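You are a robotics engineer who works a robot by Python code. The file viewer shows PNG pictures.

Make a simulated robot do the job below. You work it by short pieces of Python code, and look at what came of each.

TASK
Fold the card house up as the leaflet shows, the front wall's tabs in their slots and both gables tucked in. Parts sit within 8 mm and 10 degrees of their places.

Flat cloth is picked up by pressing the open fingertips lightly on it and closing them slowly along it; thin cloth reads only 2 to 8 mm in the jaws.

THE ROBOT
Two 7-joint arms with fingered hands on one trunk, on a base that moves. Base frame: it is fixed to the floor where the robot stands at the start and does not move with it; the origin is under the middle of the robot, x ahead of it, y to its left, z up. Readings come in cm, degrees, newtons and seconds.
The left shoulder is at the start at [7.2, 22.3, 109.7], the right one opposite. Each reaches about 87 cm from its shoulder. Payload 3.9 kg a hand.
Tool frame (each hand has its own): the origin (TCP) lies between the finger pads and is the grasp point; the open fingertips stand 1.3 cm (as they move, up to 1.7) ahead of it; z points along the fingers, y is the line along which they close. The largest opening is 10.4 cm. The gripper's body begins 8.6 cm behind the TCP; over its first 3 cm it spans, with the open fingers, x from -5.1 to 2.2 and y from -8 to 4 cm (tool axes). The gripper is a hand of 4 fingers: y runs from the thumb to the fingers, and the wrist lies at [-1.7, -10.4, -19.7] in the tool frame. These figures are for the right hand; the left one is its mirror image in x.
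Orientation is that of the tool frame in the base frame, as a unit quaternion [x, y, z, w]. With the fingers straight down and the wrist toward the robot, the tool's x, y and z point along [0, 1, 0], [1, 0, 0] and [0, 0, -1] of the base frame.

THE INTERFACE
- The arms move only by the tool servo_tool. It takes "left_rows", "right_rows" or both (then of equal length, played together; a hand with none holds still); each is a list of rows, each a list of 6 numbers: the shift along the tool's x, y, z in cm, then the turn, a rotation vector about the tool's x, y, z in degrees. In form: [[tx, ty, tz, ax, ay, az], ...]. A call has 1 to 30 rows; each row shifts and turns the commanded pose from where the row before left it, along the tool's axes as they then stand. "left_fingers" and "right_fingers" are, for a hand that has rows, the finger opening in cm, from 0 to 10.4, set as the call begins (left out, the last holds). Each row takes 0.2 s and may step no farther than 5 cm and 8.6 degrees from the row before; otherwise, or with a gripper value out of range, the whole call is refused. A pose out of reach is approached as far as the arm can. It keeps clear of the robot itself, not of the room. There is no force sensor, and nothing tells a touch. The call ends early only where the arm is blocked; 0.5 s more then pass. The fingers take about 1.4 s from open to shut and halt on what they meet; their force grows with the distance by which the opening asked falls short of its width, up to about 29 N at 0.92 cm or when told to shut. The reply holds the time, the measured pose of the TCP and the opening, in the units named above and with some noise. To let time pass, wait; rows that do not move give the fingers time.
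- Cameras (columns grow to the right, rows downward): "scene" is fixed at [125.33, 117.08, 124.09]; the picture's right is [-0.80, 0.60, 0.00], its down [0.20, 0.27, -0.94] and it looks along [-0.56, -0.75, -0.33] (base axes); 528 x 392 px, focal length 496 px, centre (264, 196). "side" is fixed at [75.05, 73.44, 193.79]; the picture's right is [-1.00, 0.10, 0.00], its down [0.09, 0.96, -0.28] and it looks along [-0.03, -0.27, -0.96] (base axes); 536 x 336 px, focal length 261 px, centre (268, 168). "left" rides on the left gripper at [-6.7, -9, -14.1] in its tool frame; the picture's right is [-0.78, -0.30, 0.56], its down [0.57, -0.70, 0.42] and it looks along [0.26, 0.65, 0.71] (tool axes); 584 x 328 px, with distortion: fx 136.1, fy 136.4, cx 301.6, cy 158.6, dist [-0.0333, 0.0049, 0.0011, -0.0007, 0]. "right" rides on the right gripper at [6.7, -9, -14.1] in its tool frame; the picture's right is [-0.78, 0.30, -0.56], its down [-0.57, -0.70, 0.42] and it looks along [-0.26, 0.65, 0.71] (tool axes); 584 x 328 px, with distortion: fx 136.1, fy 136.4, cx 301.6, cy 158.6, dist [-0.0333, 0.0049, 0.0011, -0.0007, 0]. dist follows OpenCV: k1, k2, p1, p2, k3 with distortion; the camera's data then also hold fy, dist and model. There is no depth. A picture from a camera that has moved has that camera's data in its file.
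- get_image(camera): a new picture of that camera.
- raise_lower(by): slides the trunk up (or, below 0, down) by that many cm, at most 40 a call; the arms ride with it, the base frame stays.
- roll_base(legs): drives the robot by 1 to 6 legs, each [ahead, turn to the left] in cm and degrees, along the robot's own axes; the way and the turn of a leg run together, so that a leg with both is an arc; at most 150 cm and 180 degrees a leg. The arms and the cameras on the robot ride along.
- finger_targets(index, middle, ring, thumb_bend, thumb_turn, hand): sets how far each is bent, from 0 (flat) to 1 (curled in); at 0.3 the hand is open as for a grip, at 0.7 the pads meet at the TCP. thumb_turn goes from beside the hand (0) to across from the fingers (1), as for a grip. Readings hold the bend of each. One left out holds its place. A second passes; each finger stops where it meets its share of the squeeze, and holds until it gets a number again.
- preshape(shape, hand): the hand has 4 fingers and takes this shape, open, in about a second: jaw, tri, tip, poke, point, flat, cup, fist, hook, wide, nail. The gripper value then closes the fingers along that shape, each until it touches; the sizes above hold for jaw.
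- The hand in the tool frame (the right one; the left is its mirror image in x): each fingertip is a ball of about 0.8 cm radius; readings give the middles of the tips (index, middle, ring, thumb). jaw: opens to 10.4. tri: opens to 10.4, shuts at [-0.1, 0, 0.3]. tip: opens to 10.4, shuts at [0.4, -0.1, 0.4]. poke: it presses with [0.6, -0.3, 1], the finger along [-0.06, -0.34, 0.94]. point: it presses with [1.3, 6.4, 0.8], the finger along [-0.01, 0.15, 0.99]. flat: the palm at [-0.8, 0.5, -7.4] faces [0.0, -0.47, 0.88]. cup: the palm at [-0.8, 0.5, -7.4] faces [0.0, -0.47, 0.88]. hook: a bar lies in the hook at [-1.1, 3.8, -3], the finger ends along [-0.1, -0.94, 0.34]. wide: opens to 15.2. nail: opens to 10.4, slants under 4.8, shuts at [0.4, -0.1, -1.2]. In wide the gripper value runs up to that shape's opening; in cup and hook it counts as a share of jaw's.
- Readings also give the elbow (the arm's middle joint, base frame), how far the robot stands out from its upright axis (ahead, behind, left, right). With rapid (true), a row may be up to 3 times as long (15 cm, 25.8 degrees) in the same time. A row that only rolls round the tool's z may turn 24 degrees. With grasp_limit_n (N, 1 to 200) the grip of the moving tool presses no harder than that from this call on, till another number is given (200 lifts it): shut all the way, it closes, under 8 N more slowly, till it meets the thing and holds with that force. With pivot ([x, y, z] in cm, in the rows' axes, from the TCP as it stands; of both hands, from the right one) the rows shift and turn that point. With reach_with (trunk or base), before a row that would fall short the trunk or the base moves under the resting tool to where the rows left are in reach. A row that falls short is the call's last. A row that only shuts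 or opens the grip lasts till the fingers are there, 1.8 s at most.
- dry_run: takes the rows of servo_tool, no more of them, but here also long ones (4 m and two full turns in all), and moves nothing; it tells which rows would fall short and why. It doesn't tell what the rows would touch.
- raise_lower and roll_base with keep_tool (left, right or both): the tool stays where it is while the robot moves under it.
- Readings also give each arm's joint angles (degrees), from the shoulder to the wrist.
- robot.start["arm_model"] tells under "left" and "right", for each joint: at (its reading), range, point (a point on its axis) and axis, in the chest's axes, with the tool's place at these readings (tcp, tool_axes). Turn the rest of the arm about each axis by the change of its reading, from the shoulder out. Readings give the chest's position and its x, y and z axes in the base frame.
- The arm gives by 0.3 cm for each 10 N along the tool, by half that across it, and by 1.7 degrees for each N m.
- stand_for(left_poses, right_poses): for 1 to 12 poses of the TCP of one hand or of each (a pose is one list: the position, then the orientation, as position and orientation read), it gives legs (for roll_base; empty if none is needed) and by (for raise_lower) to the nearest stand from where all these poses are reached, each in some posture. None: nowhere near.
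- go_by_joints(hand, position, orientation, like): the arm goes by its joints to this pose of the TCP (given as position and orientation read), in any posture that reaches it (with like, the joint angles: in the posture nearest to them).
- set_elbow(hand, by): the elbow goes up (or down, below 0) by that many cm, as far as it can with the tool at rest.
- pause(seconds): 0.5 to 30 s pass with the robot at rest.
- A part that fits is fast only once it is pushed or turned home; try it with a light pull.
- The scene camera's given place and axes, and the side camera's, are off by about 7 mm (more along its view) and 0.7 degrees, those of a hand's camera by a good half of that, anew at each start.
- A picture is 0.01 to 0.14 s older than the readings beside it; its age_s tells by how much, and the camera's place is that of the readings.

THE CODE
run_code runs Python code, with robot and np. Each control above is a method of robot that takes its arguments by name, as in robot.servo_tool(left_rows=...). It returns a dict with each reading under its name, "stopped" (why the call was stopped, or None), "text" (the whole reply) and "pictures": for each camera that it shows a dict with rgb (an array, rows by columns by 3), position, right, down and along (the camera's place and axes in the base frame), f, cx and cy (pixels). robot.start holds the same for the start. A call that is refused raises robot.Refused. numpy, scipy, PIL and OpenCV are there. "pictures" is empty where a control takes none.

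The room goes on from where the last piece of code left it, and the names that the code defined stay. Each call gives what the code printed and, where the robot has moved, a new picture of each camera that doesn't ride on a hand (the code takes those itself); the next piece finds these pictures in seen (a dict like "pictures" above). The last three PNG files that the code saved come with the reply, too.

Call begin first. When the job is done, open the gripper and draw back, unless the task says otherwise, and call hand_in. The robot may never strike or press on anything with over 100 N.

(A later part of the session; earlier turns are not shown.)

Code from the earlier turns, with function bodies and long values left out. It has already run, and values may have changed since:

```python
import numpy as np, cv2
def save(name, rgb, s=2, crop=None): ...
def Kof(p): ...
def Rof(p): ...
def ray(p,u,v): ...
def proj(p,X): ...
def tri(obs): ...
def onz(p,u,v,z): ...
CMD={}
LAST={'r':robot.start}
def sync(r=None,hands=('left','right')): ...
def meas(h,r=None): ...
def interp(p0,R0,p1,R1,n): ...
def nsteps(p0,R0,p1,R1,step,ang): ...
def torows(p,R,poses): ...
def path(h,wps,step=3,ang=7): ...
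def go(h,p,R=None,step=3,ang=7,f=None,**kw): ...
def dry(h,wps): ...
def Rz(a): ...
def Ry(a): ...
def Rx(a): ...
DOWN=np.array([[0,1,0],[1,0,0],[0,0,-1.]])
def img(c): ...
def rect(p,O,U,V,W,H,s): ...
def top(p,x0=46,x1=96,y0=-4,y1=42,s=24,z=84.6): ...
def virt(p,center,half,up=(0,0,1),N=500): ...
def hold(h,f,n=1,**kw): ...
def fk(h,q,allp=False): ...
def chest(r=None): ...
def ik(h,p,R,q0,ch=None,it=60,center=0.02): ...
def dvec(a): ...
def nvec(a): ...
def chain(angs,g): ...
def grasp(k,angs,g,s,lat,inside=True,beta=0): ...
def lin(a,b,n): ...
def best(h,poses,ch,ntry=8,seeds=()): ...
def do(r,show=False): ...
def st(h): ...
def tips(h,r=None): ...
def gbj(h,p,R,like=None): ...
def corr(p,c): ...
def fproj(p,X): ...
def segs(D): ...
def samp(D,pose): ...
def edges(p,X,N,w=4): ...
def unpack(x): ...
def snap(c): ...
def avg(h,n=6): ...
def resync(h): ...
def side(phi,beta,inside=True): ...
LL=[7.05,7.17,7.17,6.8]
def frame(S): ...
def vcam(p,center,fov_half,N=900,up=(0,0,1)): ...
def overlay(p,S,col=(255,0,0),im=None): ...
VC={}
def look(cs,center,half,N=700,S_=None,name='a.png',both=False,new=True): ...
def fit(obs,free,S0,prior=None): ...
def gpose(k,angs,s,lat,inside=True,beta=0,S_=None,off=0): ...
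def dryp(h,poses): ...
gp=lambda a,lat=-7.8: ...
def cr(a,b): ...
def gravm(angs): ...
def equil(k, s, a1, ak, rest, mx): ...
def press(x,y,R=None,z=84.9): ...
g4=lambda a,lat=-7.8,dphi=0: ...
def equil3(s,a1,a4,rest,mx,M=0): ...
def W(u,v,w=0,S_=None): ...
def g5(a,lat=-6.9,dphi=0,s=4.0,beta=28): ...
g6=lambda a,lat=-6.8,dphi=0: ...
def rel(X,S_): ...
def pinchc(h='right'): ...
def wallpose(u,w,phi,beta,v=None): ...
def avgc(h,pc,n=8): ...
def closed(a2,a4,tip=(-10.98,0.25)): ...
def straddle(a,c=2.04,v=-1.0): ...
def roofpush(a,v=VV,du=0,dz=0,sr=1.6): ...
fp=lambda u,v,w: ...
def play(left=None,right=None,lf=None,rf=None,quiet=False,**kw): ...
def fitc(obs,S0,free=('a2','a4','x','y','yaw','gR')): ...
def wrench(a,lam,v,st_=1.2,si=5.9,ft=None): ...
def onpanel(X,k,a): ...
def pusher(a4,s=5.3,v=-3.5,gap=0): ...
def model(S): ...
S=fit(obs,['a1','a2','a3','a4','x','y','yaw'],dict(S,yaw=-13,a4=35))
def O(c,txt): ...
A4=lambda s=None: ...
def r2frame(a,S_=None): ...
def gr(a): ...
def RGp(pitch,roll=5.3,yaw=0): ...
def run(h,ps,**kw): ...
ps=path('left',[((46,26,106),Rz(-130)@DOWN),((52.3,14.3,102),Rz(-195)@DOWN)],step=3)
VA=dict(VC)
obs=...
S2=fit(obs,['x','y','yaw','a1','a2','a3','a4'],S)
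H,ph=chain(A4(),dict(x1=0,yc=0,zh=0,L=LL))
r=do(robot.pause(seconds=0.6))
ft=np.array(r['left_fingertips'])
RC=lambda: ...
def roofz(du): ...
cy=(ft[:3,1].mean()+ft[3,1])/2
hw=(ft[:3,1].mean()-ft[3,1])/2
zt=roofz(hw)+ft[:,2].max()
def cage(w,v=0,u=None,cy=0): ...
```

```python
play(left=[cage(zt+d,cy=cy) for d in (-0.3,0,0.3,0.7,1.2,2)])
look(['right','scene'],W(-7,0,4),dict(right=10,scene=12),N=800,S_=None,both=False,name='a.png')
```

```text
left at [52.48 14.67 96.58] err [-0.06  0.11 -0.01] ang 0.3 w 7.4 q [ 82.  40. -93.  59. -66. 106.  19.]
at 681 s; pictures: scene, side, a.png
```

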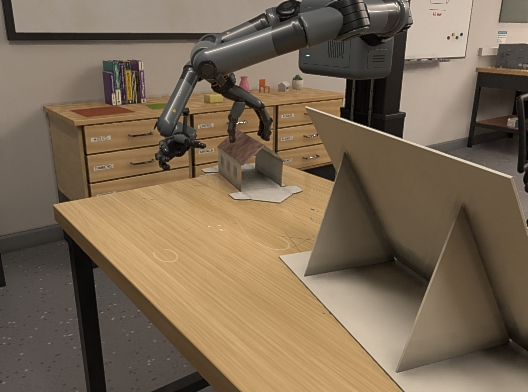

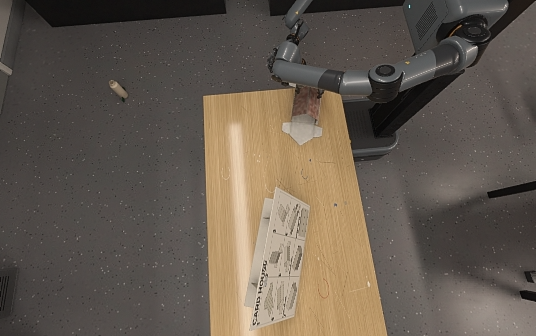

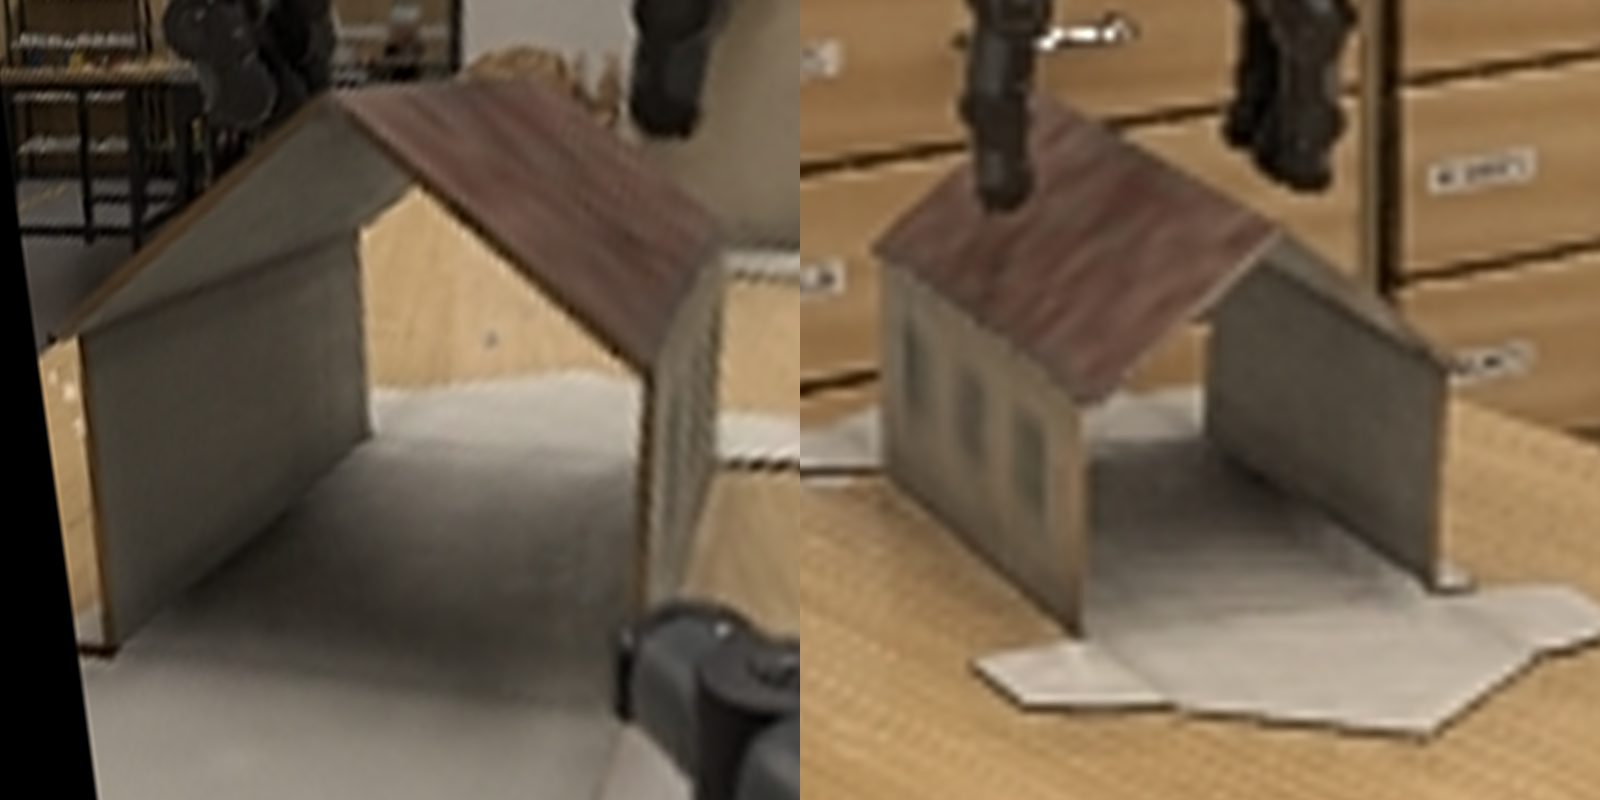

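```python
hold('left',13.5)
S.update(zip(('a1','a2','a3','a4'),(90,50,79.5,51.5)))
U0=-5.5
run('left',path('left',[cage(6.2,u=U0,v=0.5)],step=1.2))
r=hold('left',10.6,n=2,grasp_limit_n=3); print(r['left_grip_width']); print(rel(tips('left'),S))
look(['right','scene'],W(-7,0,4),dict(right=10,scene=12),N=800,S_=None,both=False,name='a.png')
```

```text
every row is in reach
left at [52.49 15.08 91.31] err [-0.13  0.03  0.08] ang 0.4 w 13.52 q [ 78.  37. -95.  55. -68. 103.  17.]
12.25
[[-11.92   1.79   6.27]
 [-12.01  -0.56   6.19]
 [-12.28  -2.98   6.62]
 [  1.21   0.54   6.54]]
at 685 s; pictures: scene, side, a.png
```

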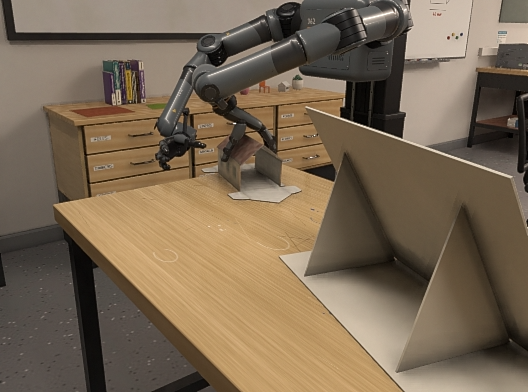

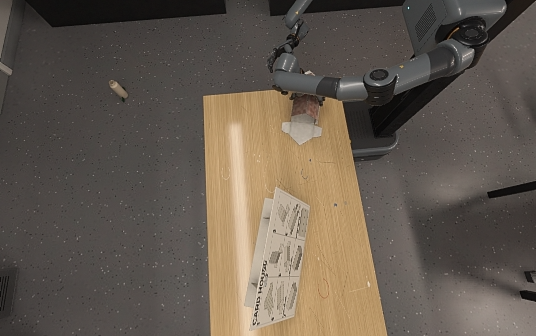

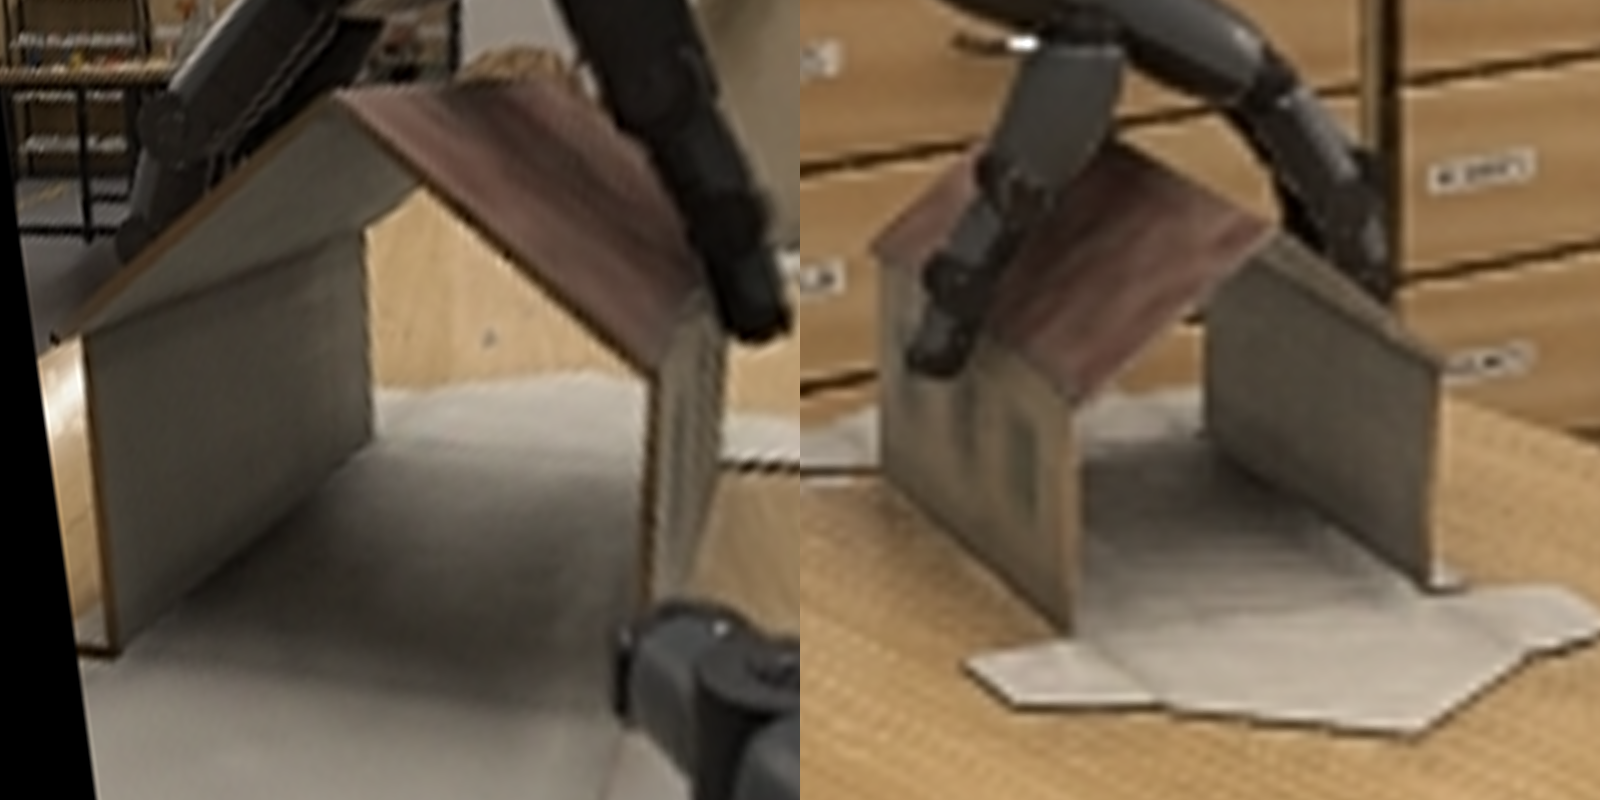

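```python
def drag(h,xc,yc,yaw,step=0.5,ang=2.5):
    c=W(-5.45,0,0); p,R=CMD[h]; dy=yaw-S['yaw']; d=np.array([xc,yc,c[2]])-c
    n=int(max(np.linalg.norm(d)/step,abs(dy)/ang,1))+1
    ps=[(c+d*t+Rz(dy*t)@(p-c),Rz(dy*t)@R) for t in np.linspace(0,1,n+1)[1:]]
    r=run(h,ps)
    S['yaw']=yaw; o=np.array([xc,yc,0])+Rz(yaw)@np.array([5.45,0,0]); S['x'],S['y']=o[:2]; return r
S['x']+=0.2
drag('left',52.3,11.7,0)
look(['right','scene'],W(-6,0,4),dict(right=15,scene=15),N=800,S_=S,both=True,name='a.png')
```

```text
every row is in reach
left at [51.97 12.35 91.31] err [-0.09  0.2   0.08] ang 0.5 w 11.61 q [ 76.  36. -92.  54. -63. 100.  30.]
at 687 s; pictures: scene, side, a.png
```

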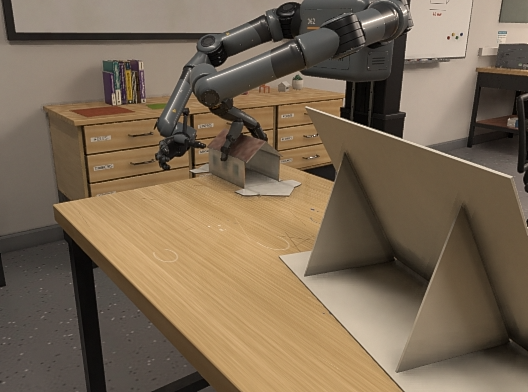

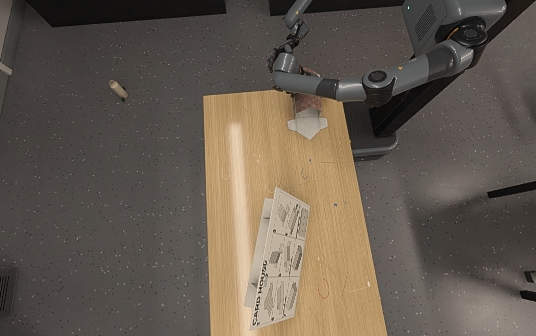

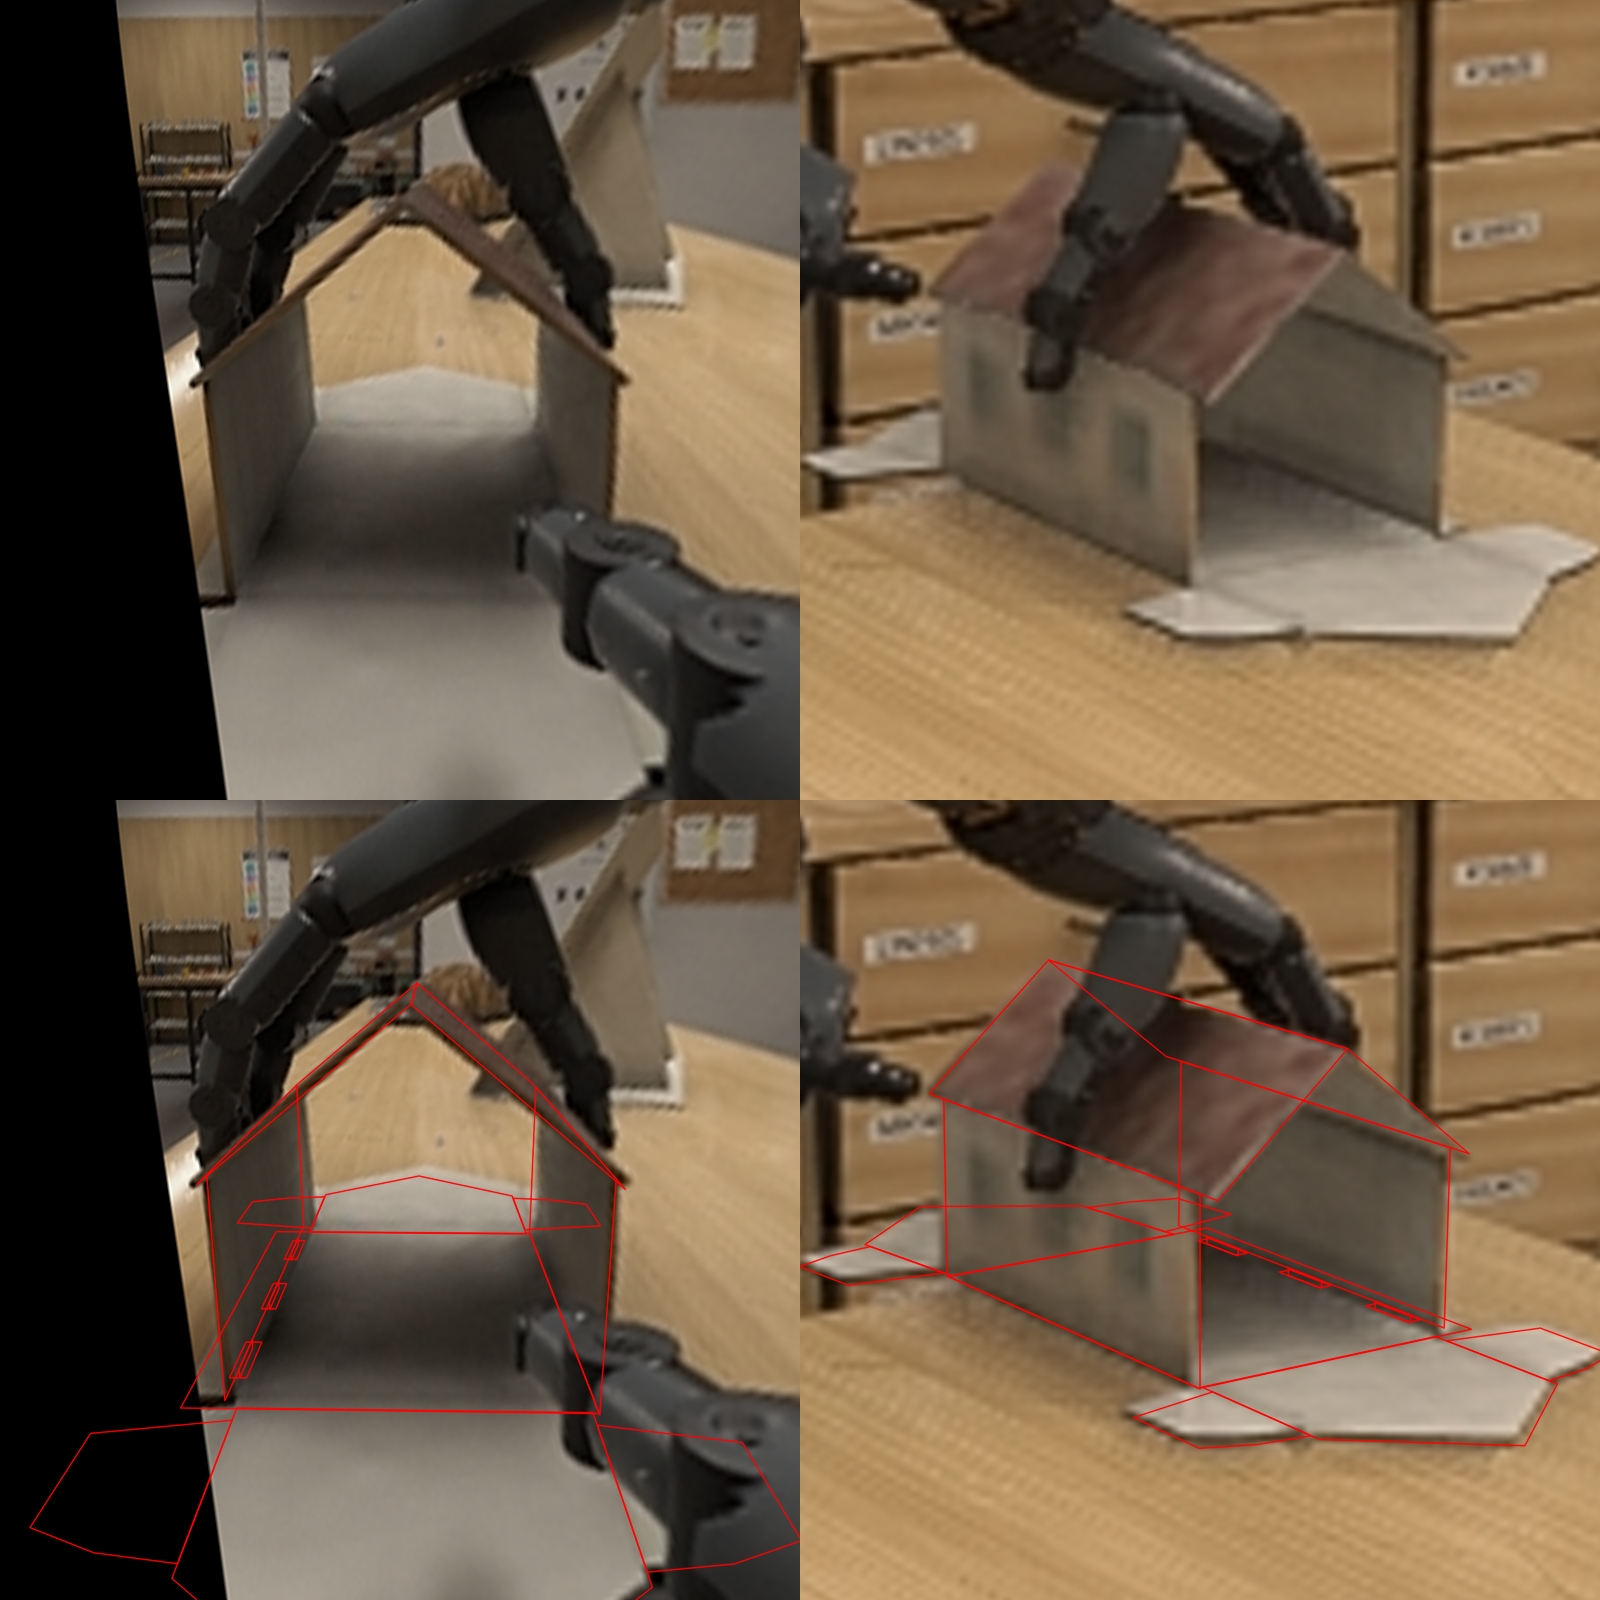

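```python
hold('left',14,n=2,grasp_limit_n=200)
p,R=CMD['left']; run('left',path('left',[(p+[0,0,4],R),(p+[0,1,11],R)],step=2))
def RT(yaw,tau,lean=0): return Rz(yaw)@DOWN@Rx(tau)@Ry(lean)
print(RT(-90,40).T@np.array([0,0,-1.]))
mid1=np.array([1.1,9.0,-1.0]); ch=chest()
for yaw in(-60,-75,-90):
  for tau in(35,45):
    R=RT(yaw,tau); t=W(-5.4,-13.8,0.92)
    b=best('left',[(t+[0,0,8]-R@mid1,R),(t-R@mid1,R)],ch,ntry=3,seeds=[[76,36,-92,54,-63,100,100]]); print(yaw,tau,[(x[0],x[2].astype(int).tolist()) for x in b[:2]])
look(['right','scene','side'],W(-6,0,4),dict(right=15,scene=20,side=24),N=600,S_=S,both=True,name='a.png')
```

```text
every row is in reach
left at [ 51.86  13.25 102.28] err [-0.2   0.1   0.05] ang 0.4 w 14.02 q [ 84.  45. -88.  64. -60. 108.  35.]
[0.   0.64 0.77]
-60 35 [(1, [105, 34, -126, 85, -58, 45, 171])]
-60 45 [(3, [106, 26, -126, 75, -53, 58, 169]), (2, [104, 27, -123, 75, -56, 59, 170])]
-75 35 [(36, [81, 42, -92, 103, 84, -67, 3]), (36, [75, 42, -86, 103, 80, -72, 2])]
-75 45 [(32, [84, 34, -93, 96, 88, -77, 3]), (12, [95, 30, -109, 73, -73, 67, 160])]
-90 35 [(29, [85, 39, -97, 78, -81, 64, 143])]
-90 45 [(25, [91, 31, -102, 72, -81, 71, 147])]
at 690 s; pictures: scene, side, a.png
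```

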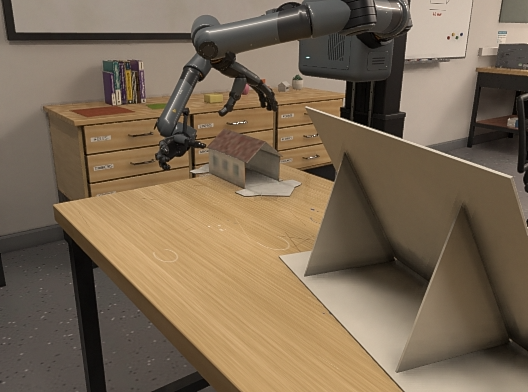

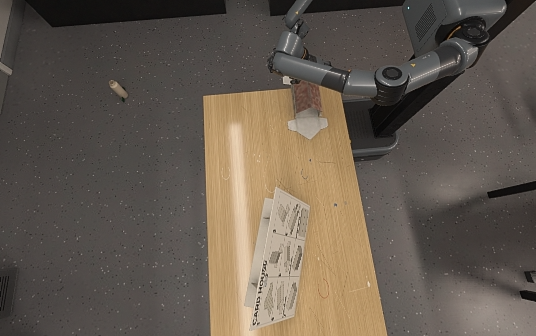

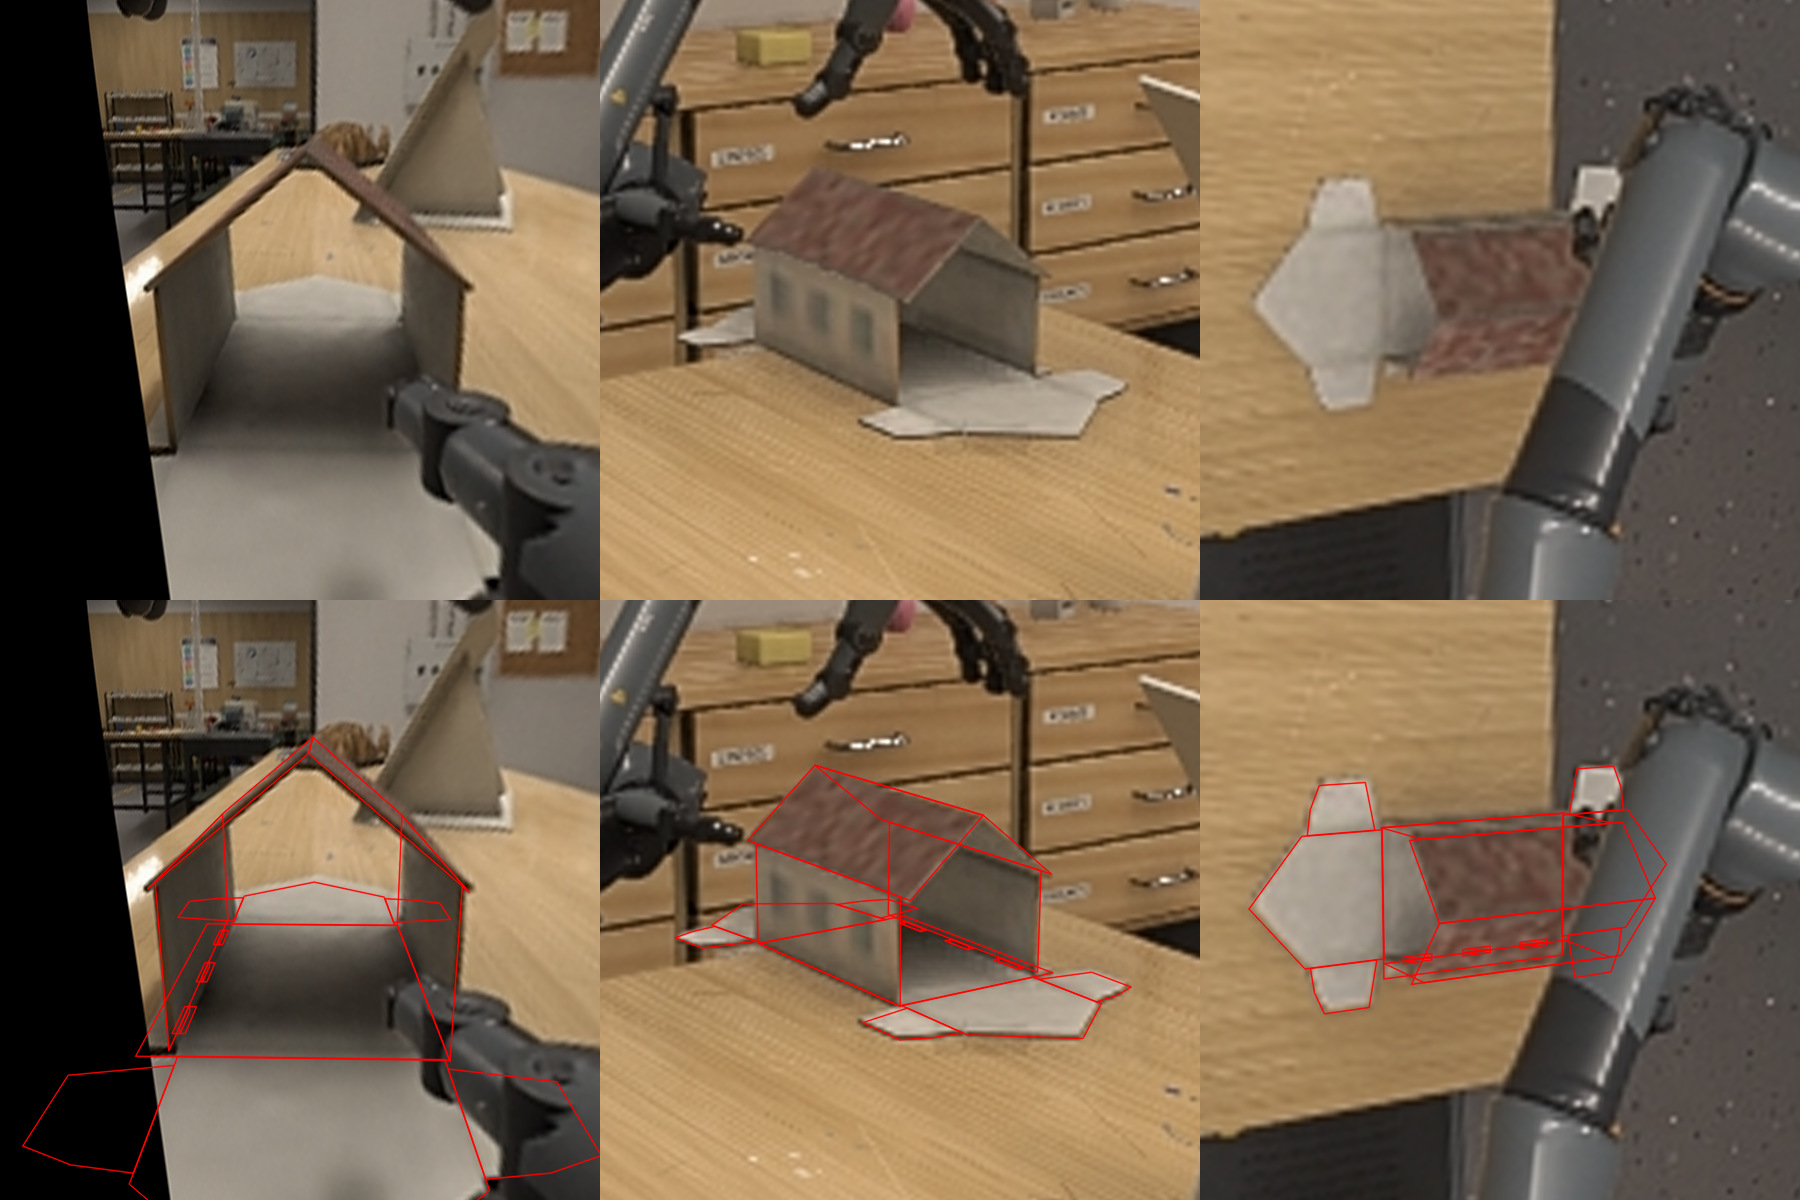

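```python
S['x']+=0.15; S['y']-=0.1
def sil(w):
    r=hold('left',w); r=do(robot.pause(seconds=0.6)); p=snap('right'); t,R=meas('left')
    s=25; im=rect(p,t+R@np.array([0,12,-16.]),R@np.array([0,-1.,0]),R@np.array([0,0,1.]),24,20,s)
    im=np.ascontiguousarray(np.clip(im*1.5,0,255).astype(np.uint8))
    ft=np.array(r['left_fingertips']); f=lambda y,z:(int((12-y)*s),int((z+16)*s))
    for q in ft[[0,3]]: cv2.circle(im,f(q[1],q[2]),20,(0,255,0),1)
    z0=ft[[0,3],2].mean()+4.9
    cv2.polylines(im,[np.array([f(5.2,z0),f(5.2,z0-6.85),f(0,z0-11.3),f(-5.2,z0-6.85),f(-5.2,z0)])],False,(255,0,0),1)
    return im
run('right',path('right',[((61,-14,92),RGp(0))],step=3))
save('a.png',np.hstack([sil(15.2),sil(13),sil(10.2)]),1)
c0_,C_=chest()
for dz in(0,-5,-10):
    ch=(c0_+[0,0,dz],C_)
    for pit in(25,35):
        b=best('right',[((52.4,-8,82),RGp(pit)),((52.4,-0.5,84),RGp(pit)),((52.4,-2,87.5),RGp(pit))],ch,ntry=3,seeds=[[45,32,-100,50,-116,-65,-66]]); print(dz,pit,[(x[0],x[1].astype(int).tolist()) for x in b[:2]])
    R=RT(-95,42); t=W(-5.4,-13.8,0.92)
    b=best('left',[(t+[0,0,12]-R@mid1,R),(t-R@mid1,R)],ch,ntry=1,seeds=[[85,39,-97,78,-81,64,143]]); print('  left',[(x[0],x[2].astype(int).tolist()) for x in b[:1]])
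```

```text
every row is in reach
right at [ 60.99 -13.97  91.91] err [-0.01  0.03 -0.09] ang 0.3 w 10.3 q [  60.   55. -101.   61. -128.  -52.  -52.]
0 25 [(23, [39, 24, -99, 25, -119, -82, -48]), (23, [39, 24, -99, 25, -119, -82, -48])]
0 35 [(4, [30, -1, 60, 21, 86, -94, -24])]
  left [(32, [90, 32, -102, 73, -80, 68, 140])]
-5 25 [(40, [43, 38, -98, 50, -118, -75, -55]), (19, [3, 0, 11, 70, 115, -69, -6])]
-5 35 [(32, [40, 30, -95, 38, -117, -83, -47]), (32, [40, 30, -95, 38, -117, -83, -47])]
  left [(32, [96, 35, -103, 76, -75, 70, 140])]
-10 25 [(47, [22, 46, -71, 84, 44, 53, 111]), (46, [46, 47, -96, 65, -117, -69, -59])]
-10 35 [(38, [42, 41, -93, 57, -117, -77, -53]), (17, [1, -2, 11, 77, 120, -69, 0])]
  left [(32, [102, 38, -104, 78, -70, 73, 139])]
at 701 s; pictures: scene, side, a.png
```

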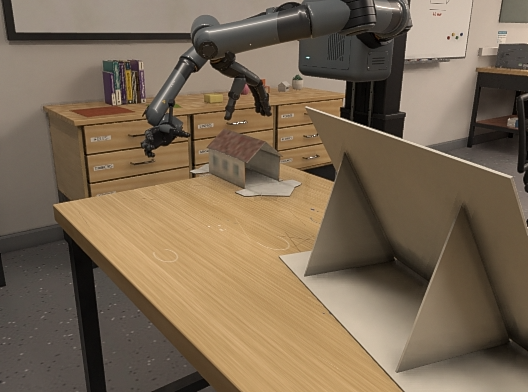

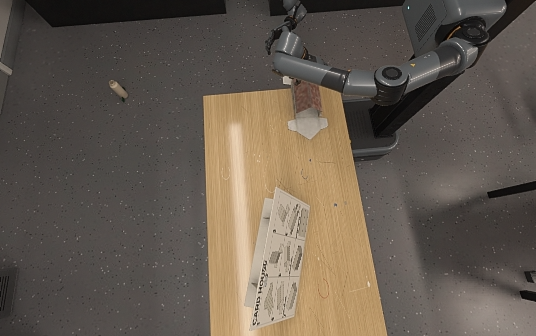

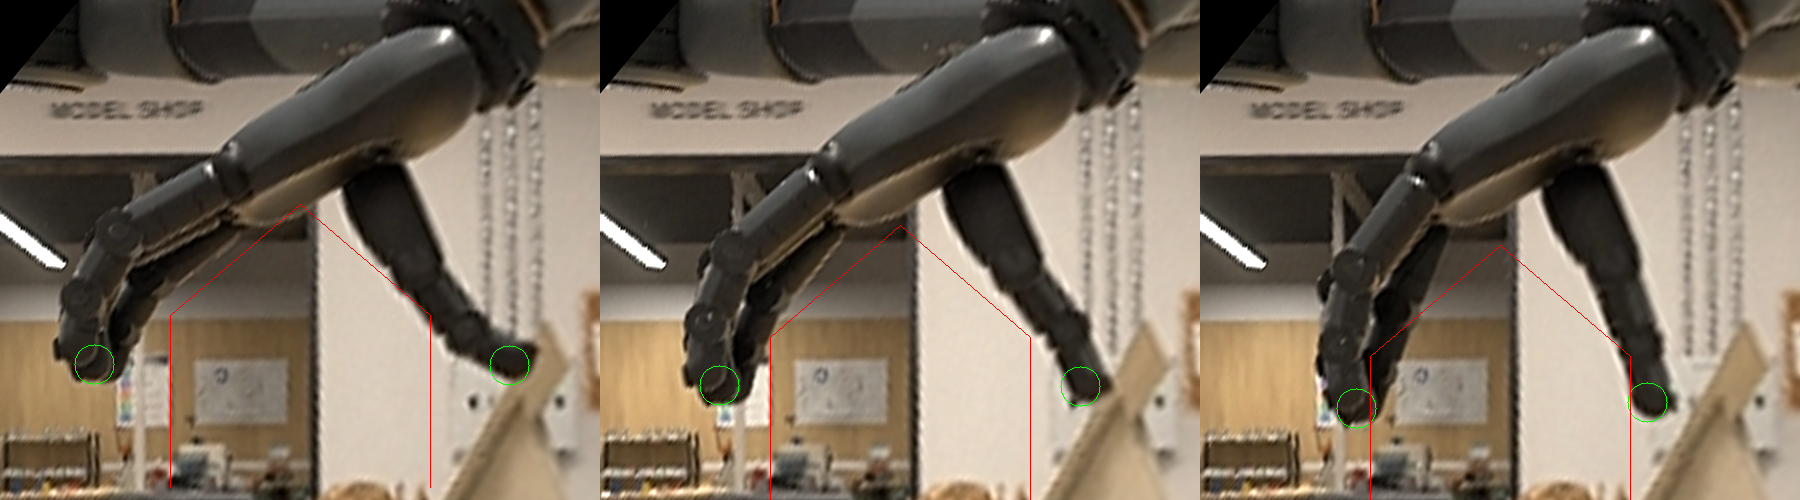

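```python
def fing(h,wait=1.0,**kw):
    do(robot.finger_targets(hand=h,**kw)); r=do(robot.pause(seconds=wait)); return np.array(r[h+'_fingertips'])
def rshape():
    do(robot.preshape(shape='wide',hand='right')); do(robot.pause(seconds=1.0)); hold('right',15.2,grasp_limit_n=200)
    return fing('right',index=0.19,middle=0.0,ring=0.0)
ftr=rshape(); print(ftr)
UC=-5.39
def rpose(v,w,pitch=5,roll=5.0,du=0,tip=(0.72,0,-0.4),s=None):
    # the point 'tip' (tool) goes to the middle line of the gable at (v,w); the gable on the side of -v in the working frame
    R=Rz(S['yaw'])@RGp(pitch,roll); return W(UC+du,v,w)-R@np.array(tip),R
ps=path('right',[rpose(-26,-2.7),rpose(-13.2,-2.7)],step=2)
run('right',ps); print(rel(tips('right'),S))
look(['right','scene','side'],W(-5,-11,2),dict(right=13,scene=14,side=18),N=600,S_=S,both=True,name='a.png')
```

```text
[[ 1.41  7.42 -0.5 ]
 [-1.1  10.41 -1.79]
 [-3.91  9.72 -2.48]
 [-0.01 -8.46 -1.43]]
every row is in reach
right at [52.48 -1.02 81.51] err [ 0.03  0.12 -0.14] ang 0.3 w 14.41 q [  44.   36.  -95.   54. -124.  -53.  -70.]
[[  2.1  -13.19  -2.84]
 [  5.05 -14.37  -5.73]
 [  3.9  -14.69  -8.49]
 [-13.85 -14.1   -2.88]]
at 709 s; pictures: scene, side, a.png
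```

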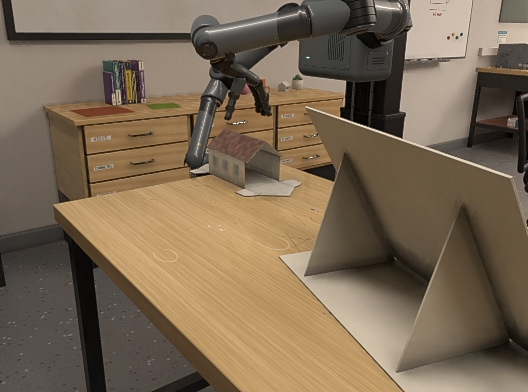

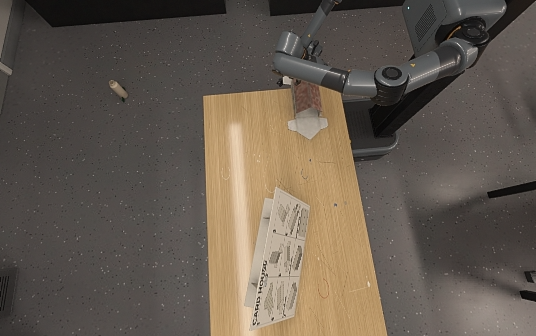

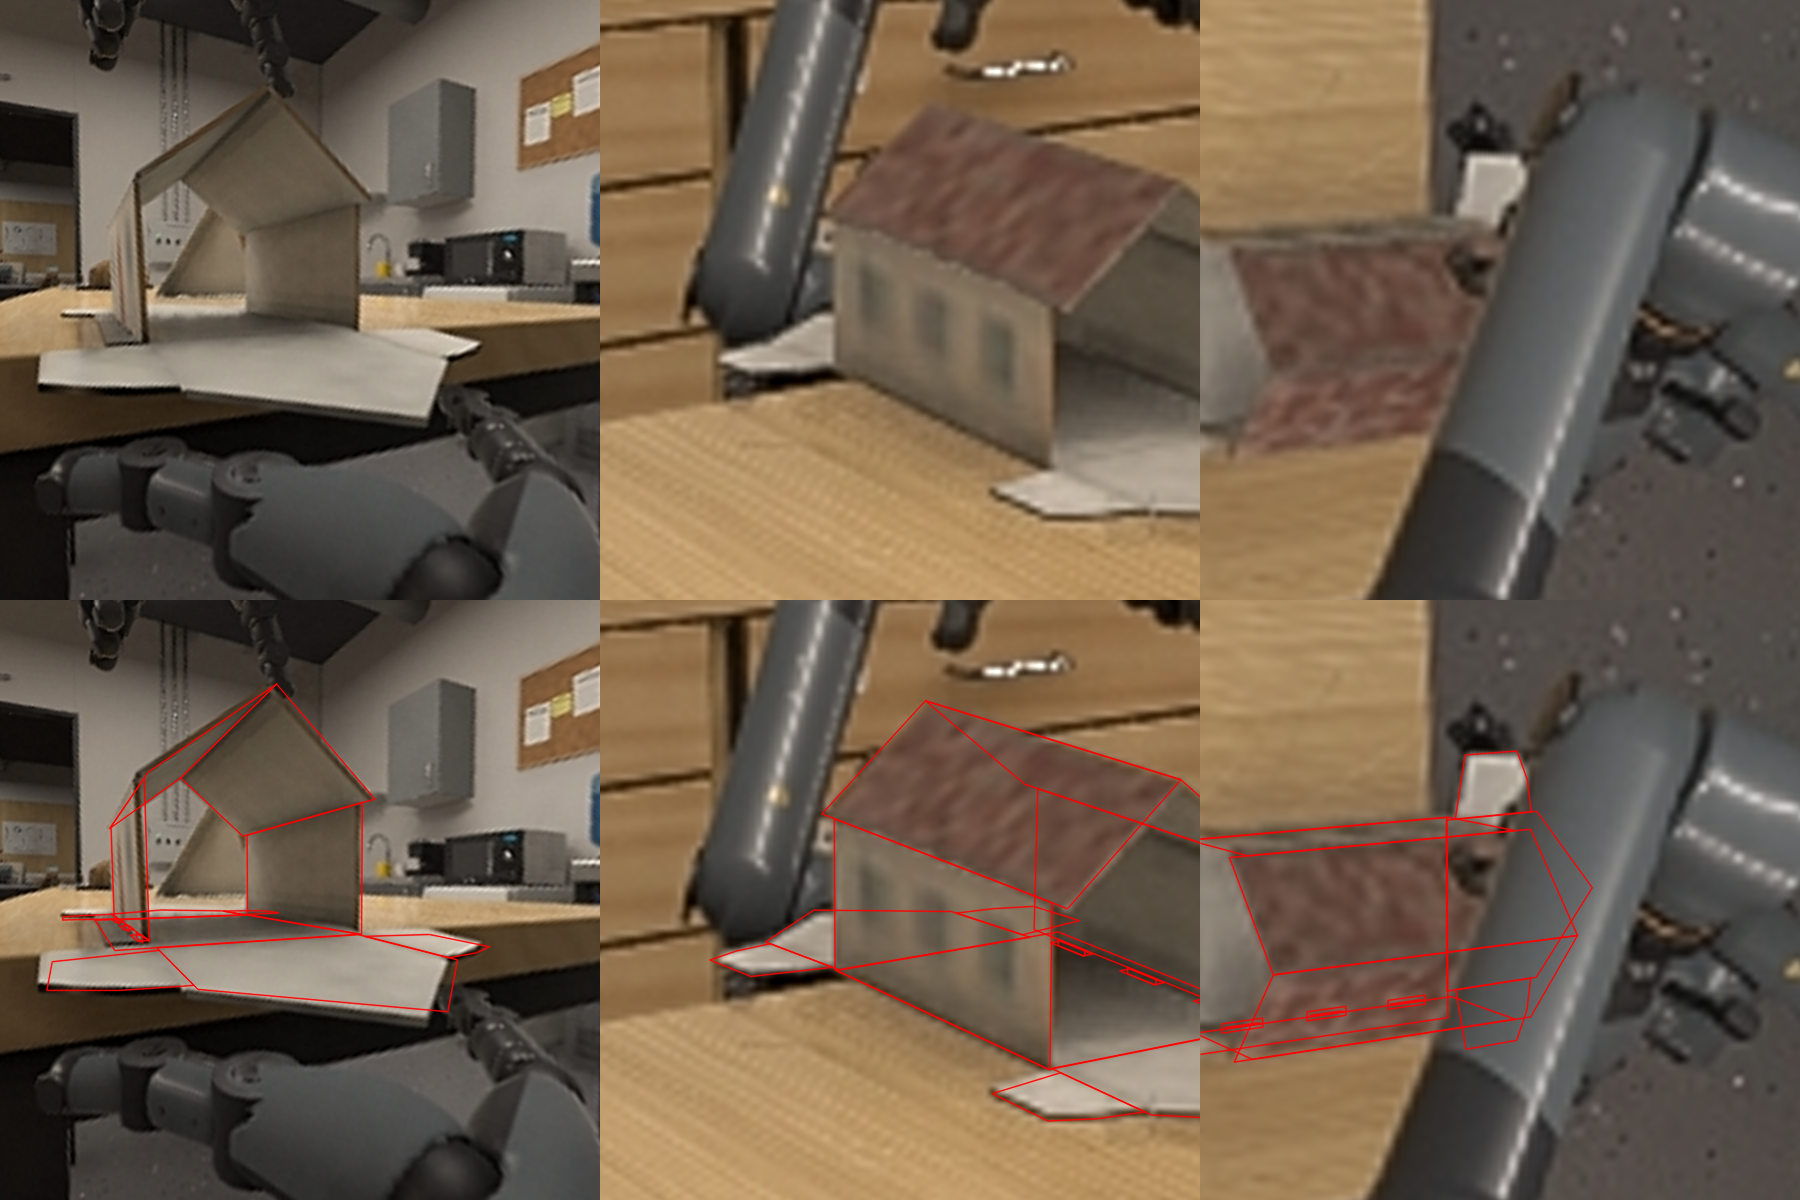

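```python
obs=O('right','r11R 268 88;r10R 372 200;r21R 136 177;bw0R 358 331;fw1R 143 342;gRap 428 423;gRn1 183 387;gRf1 448 360;fRnc 40 386;fRnb 42 352;fRfc 480 346;fRfb 433 330;bw1L 245 232;bw0L 247 313')+O('scene','r10R 232 217;r11R 330 102;r11L 577 180;r10L 462 308;bw0L 452 467;bw0R 236 369;fRfc 120 358;fRfb 158 372;fLfb 391 492;fLfc 447 517')
S2=fit(obs,['x','y','yaw','a1','a2','a3','a4','gR'],S); S.update(S2)
run('left',path('left',[((52,14,108),RT(-140,0)),((52,8,112),RT(-95,25))],step=3))
do(robot.preshape(shape='flat',hand='left')); do(robot.pause(seconds=1.5))
ftl=fing('left',index=0.1,middle=0.1,ring=0.1); print(ftl)
RS=lambda:RT(S['yaw']-92,42)
print((ftl-ftl[1])@RS().T)
def stop(v,w): return W(UC,v,w)-RS()@ftl[1],RS()
ps=path('left',[stop(-15,16),stop(-13.9,4)],step=2.5)
run('left',ps); print(rel(tips('left'),S))
look(['right','scene','left'],W(-5,-11,5),dict(right=13,scene=14,left=14),N=600,S_=S,both=True,name='a.png')
```

```text
{'x': 57.77, 'y': 11.62, 'yaw': -0.96, 'a1': 89.69, 'a2': 51.24, 'a3': 78.65, 'a4': 52.23, 'gR': -2.88} res [0.12 0.14 0.15 0.19 0.04 0.23 0.08 0.06 0.21 0.32 0.2  0.47 0.29 0.12
 0.31 0.1  0.22 0.15 0.15 0.19 0.19 0.16 0.04 0.16]
every row is in reach
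left at [ 51.89   8.13 111.9 ] err [-0.11  0.13 -0.1 ] ang 0.3 w 9.66 q [ 98.  57. -88.  86. -63.  77. 131.]
[[-1.52  8.54 -1.35]
 [ 1.1   9.18 -0.8 ]
 [ 3.83  9.11 -1.57]
 [-4.04  5.6  -4.66]]
[[-2.61  0.24  0.84]
 [ 0.    0.    0.  ]
 [ 2.7  -0.6   0.62]
 [-5.13  0.34  5.26]]
every row is in reach
left at [51.47  5.31 94.64] err [0.04 0.09 0.06] ang 0.3 w 3.65 q [  94.   35. -103.   77.  -77.   70.  143.]
[[ -7.97 -13.38   4.77]
 [ -5.37 -13.79   4.03]
 [ -2.66 -14.35   4.64]
 [-10.49 -13.54   9.31]]
at 718 s; pictures: scene, side, a.png
```

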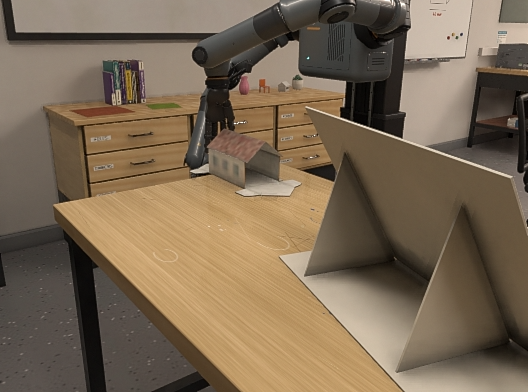

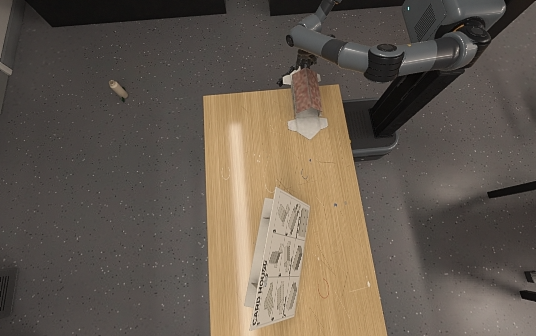

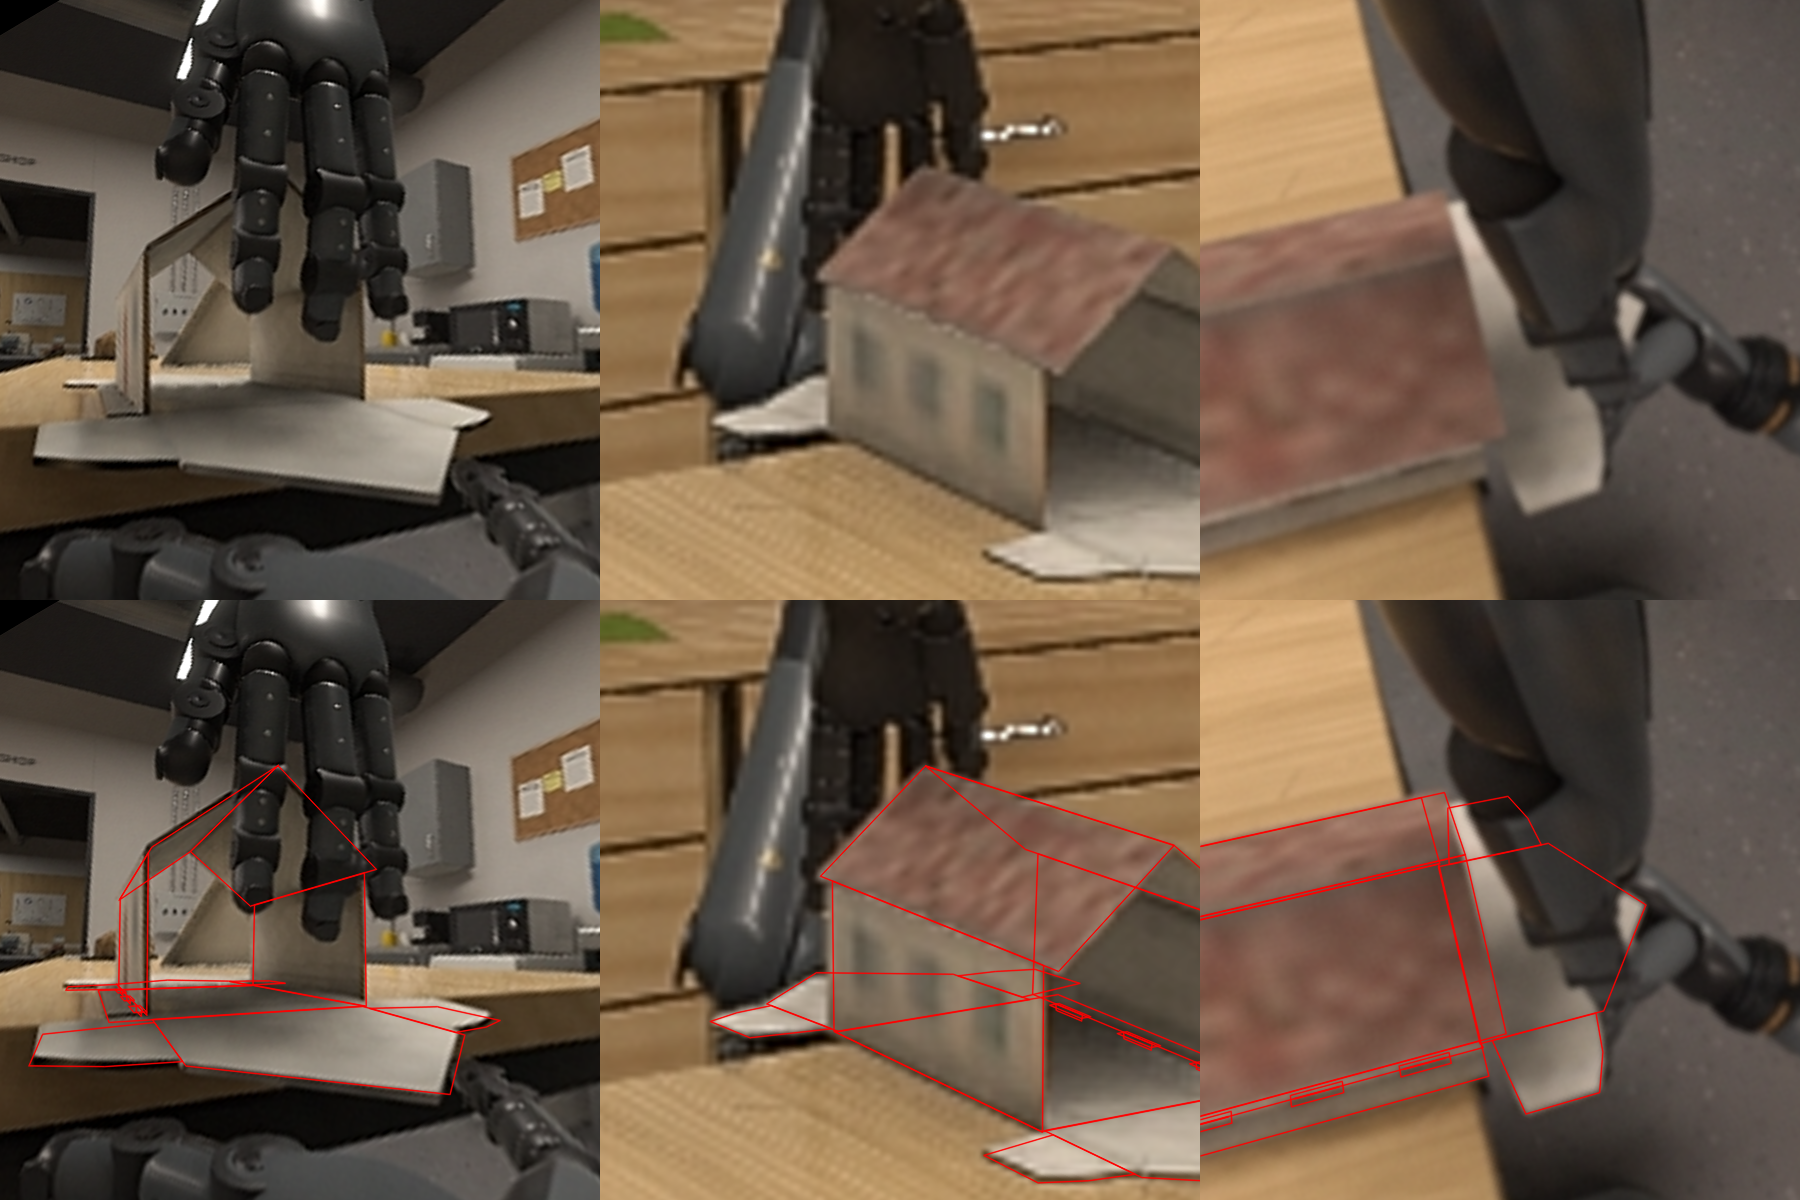

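```python
run('left',path('left',[stop(-13.75,0.8)],step=0.7))
run('right',path('right',[rpose(-13.1,-1.3),rpose(-13.1,0.3)],step=0.3))
print(rel(tips('right'),S)); print(rel(tips('left'),S))
S.update(gR=0,fRn=22,fRf=30)
look(['right','left'],W(-5,-11,2),dict(right=12,left=11),N=800,S_=S,both=True,name='a.png')
```

```text
every row is in reach
left at [51.3   5.68 91.48] err [-0.13  0.31  0.1 ] ang 0.3 w 3.65 q [  91.   33. -104.   75.  -78.   67.  143.]
every row is in reach
right at [52.22 -1.12 84.39] err [ 0.11 -0.19 -0.26] ang 0.2 w 14.48 q [  45.   41.  -95.   64. -120.  -51.  -74.]
[[  2.26 -13.43  -0.01]
 [  5.13 -14.58  -2.83]
 [  4.   -14.89  -5.6 ]
 [-13.73 -14.31  -0.21]]
[[ -7.91 -13.32   2.06]
 [ -5.34 -13.7    1.29]
 [ -2.63 -14.19   1.8 ]
 [-10.47 -13.33   6.45]]
at 723 s; pictures: scene, side, a.png
```

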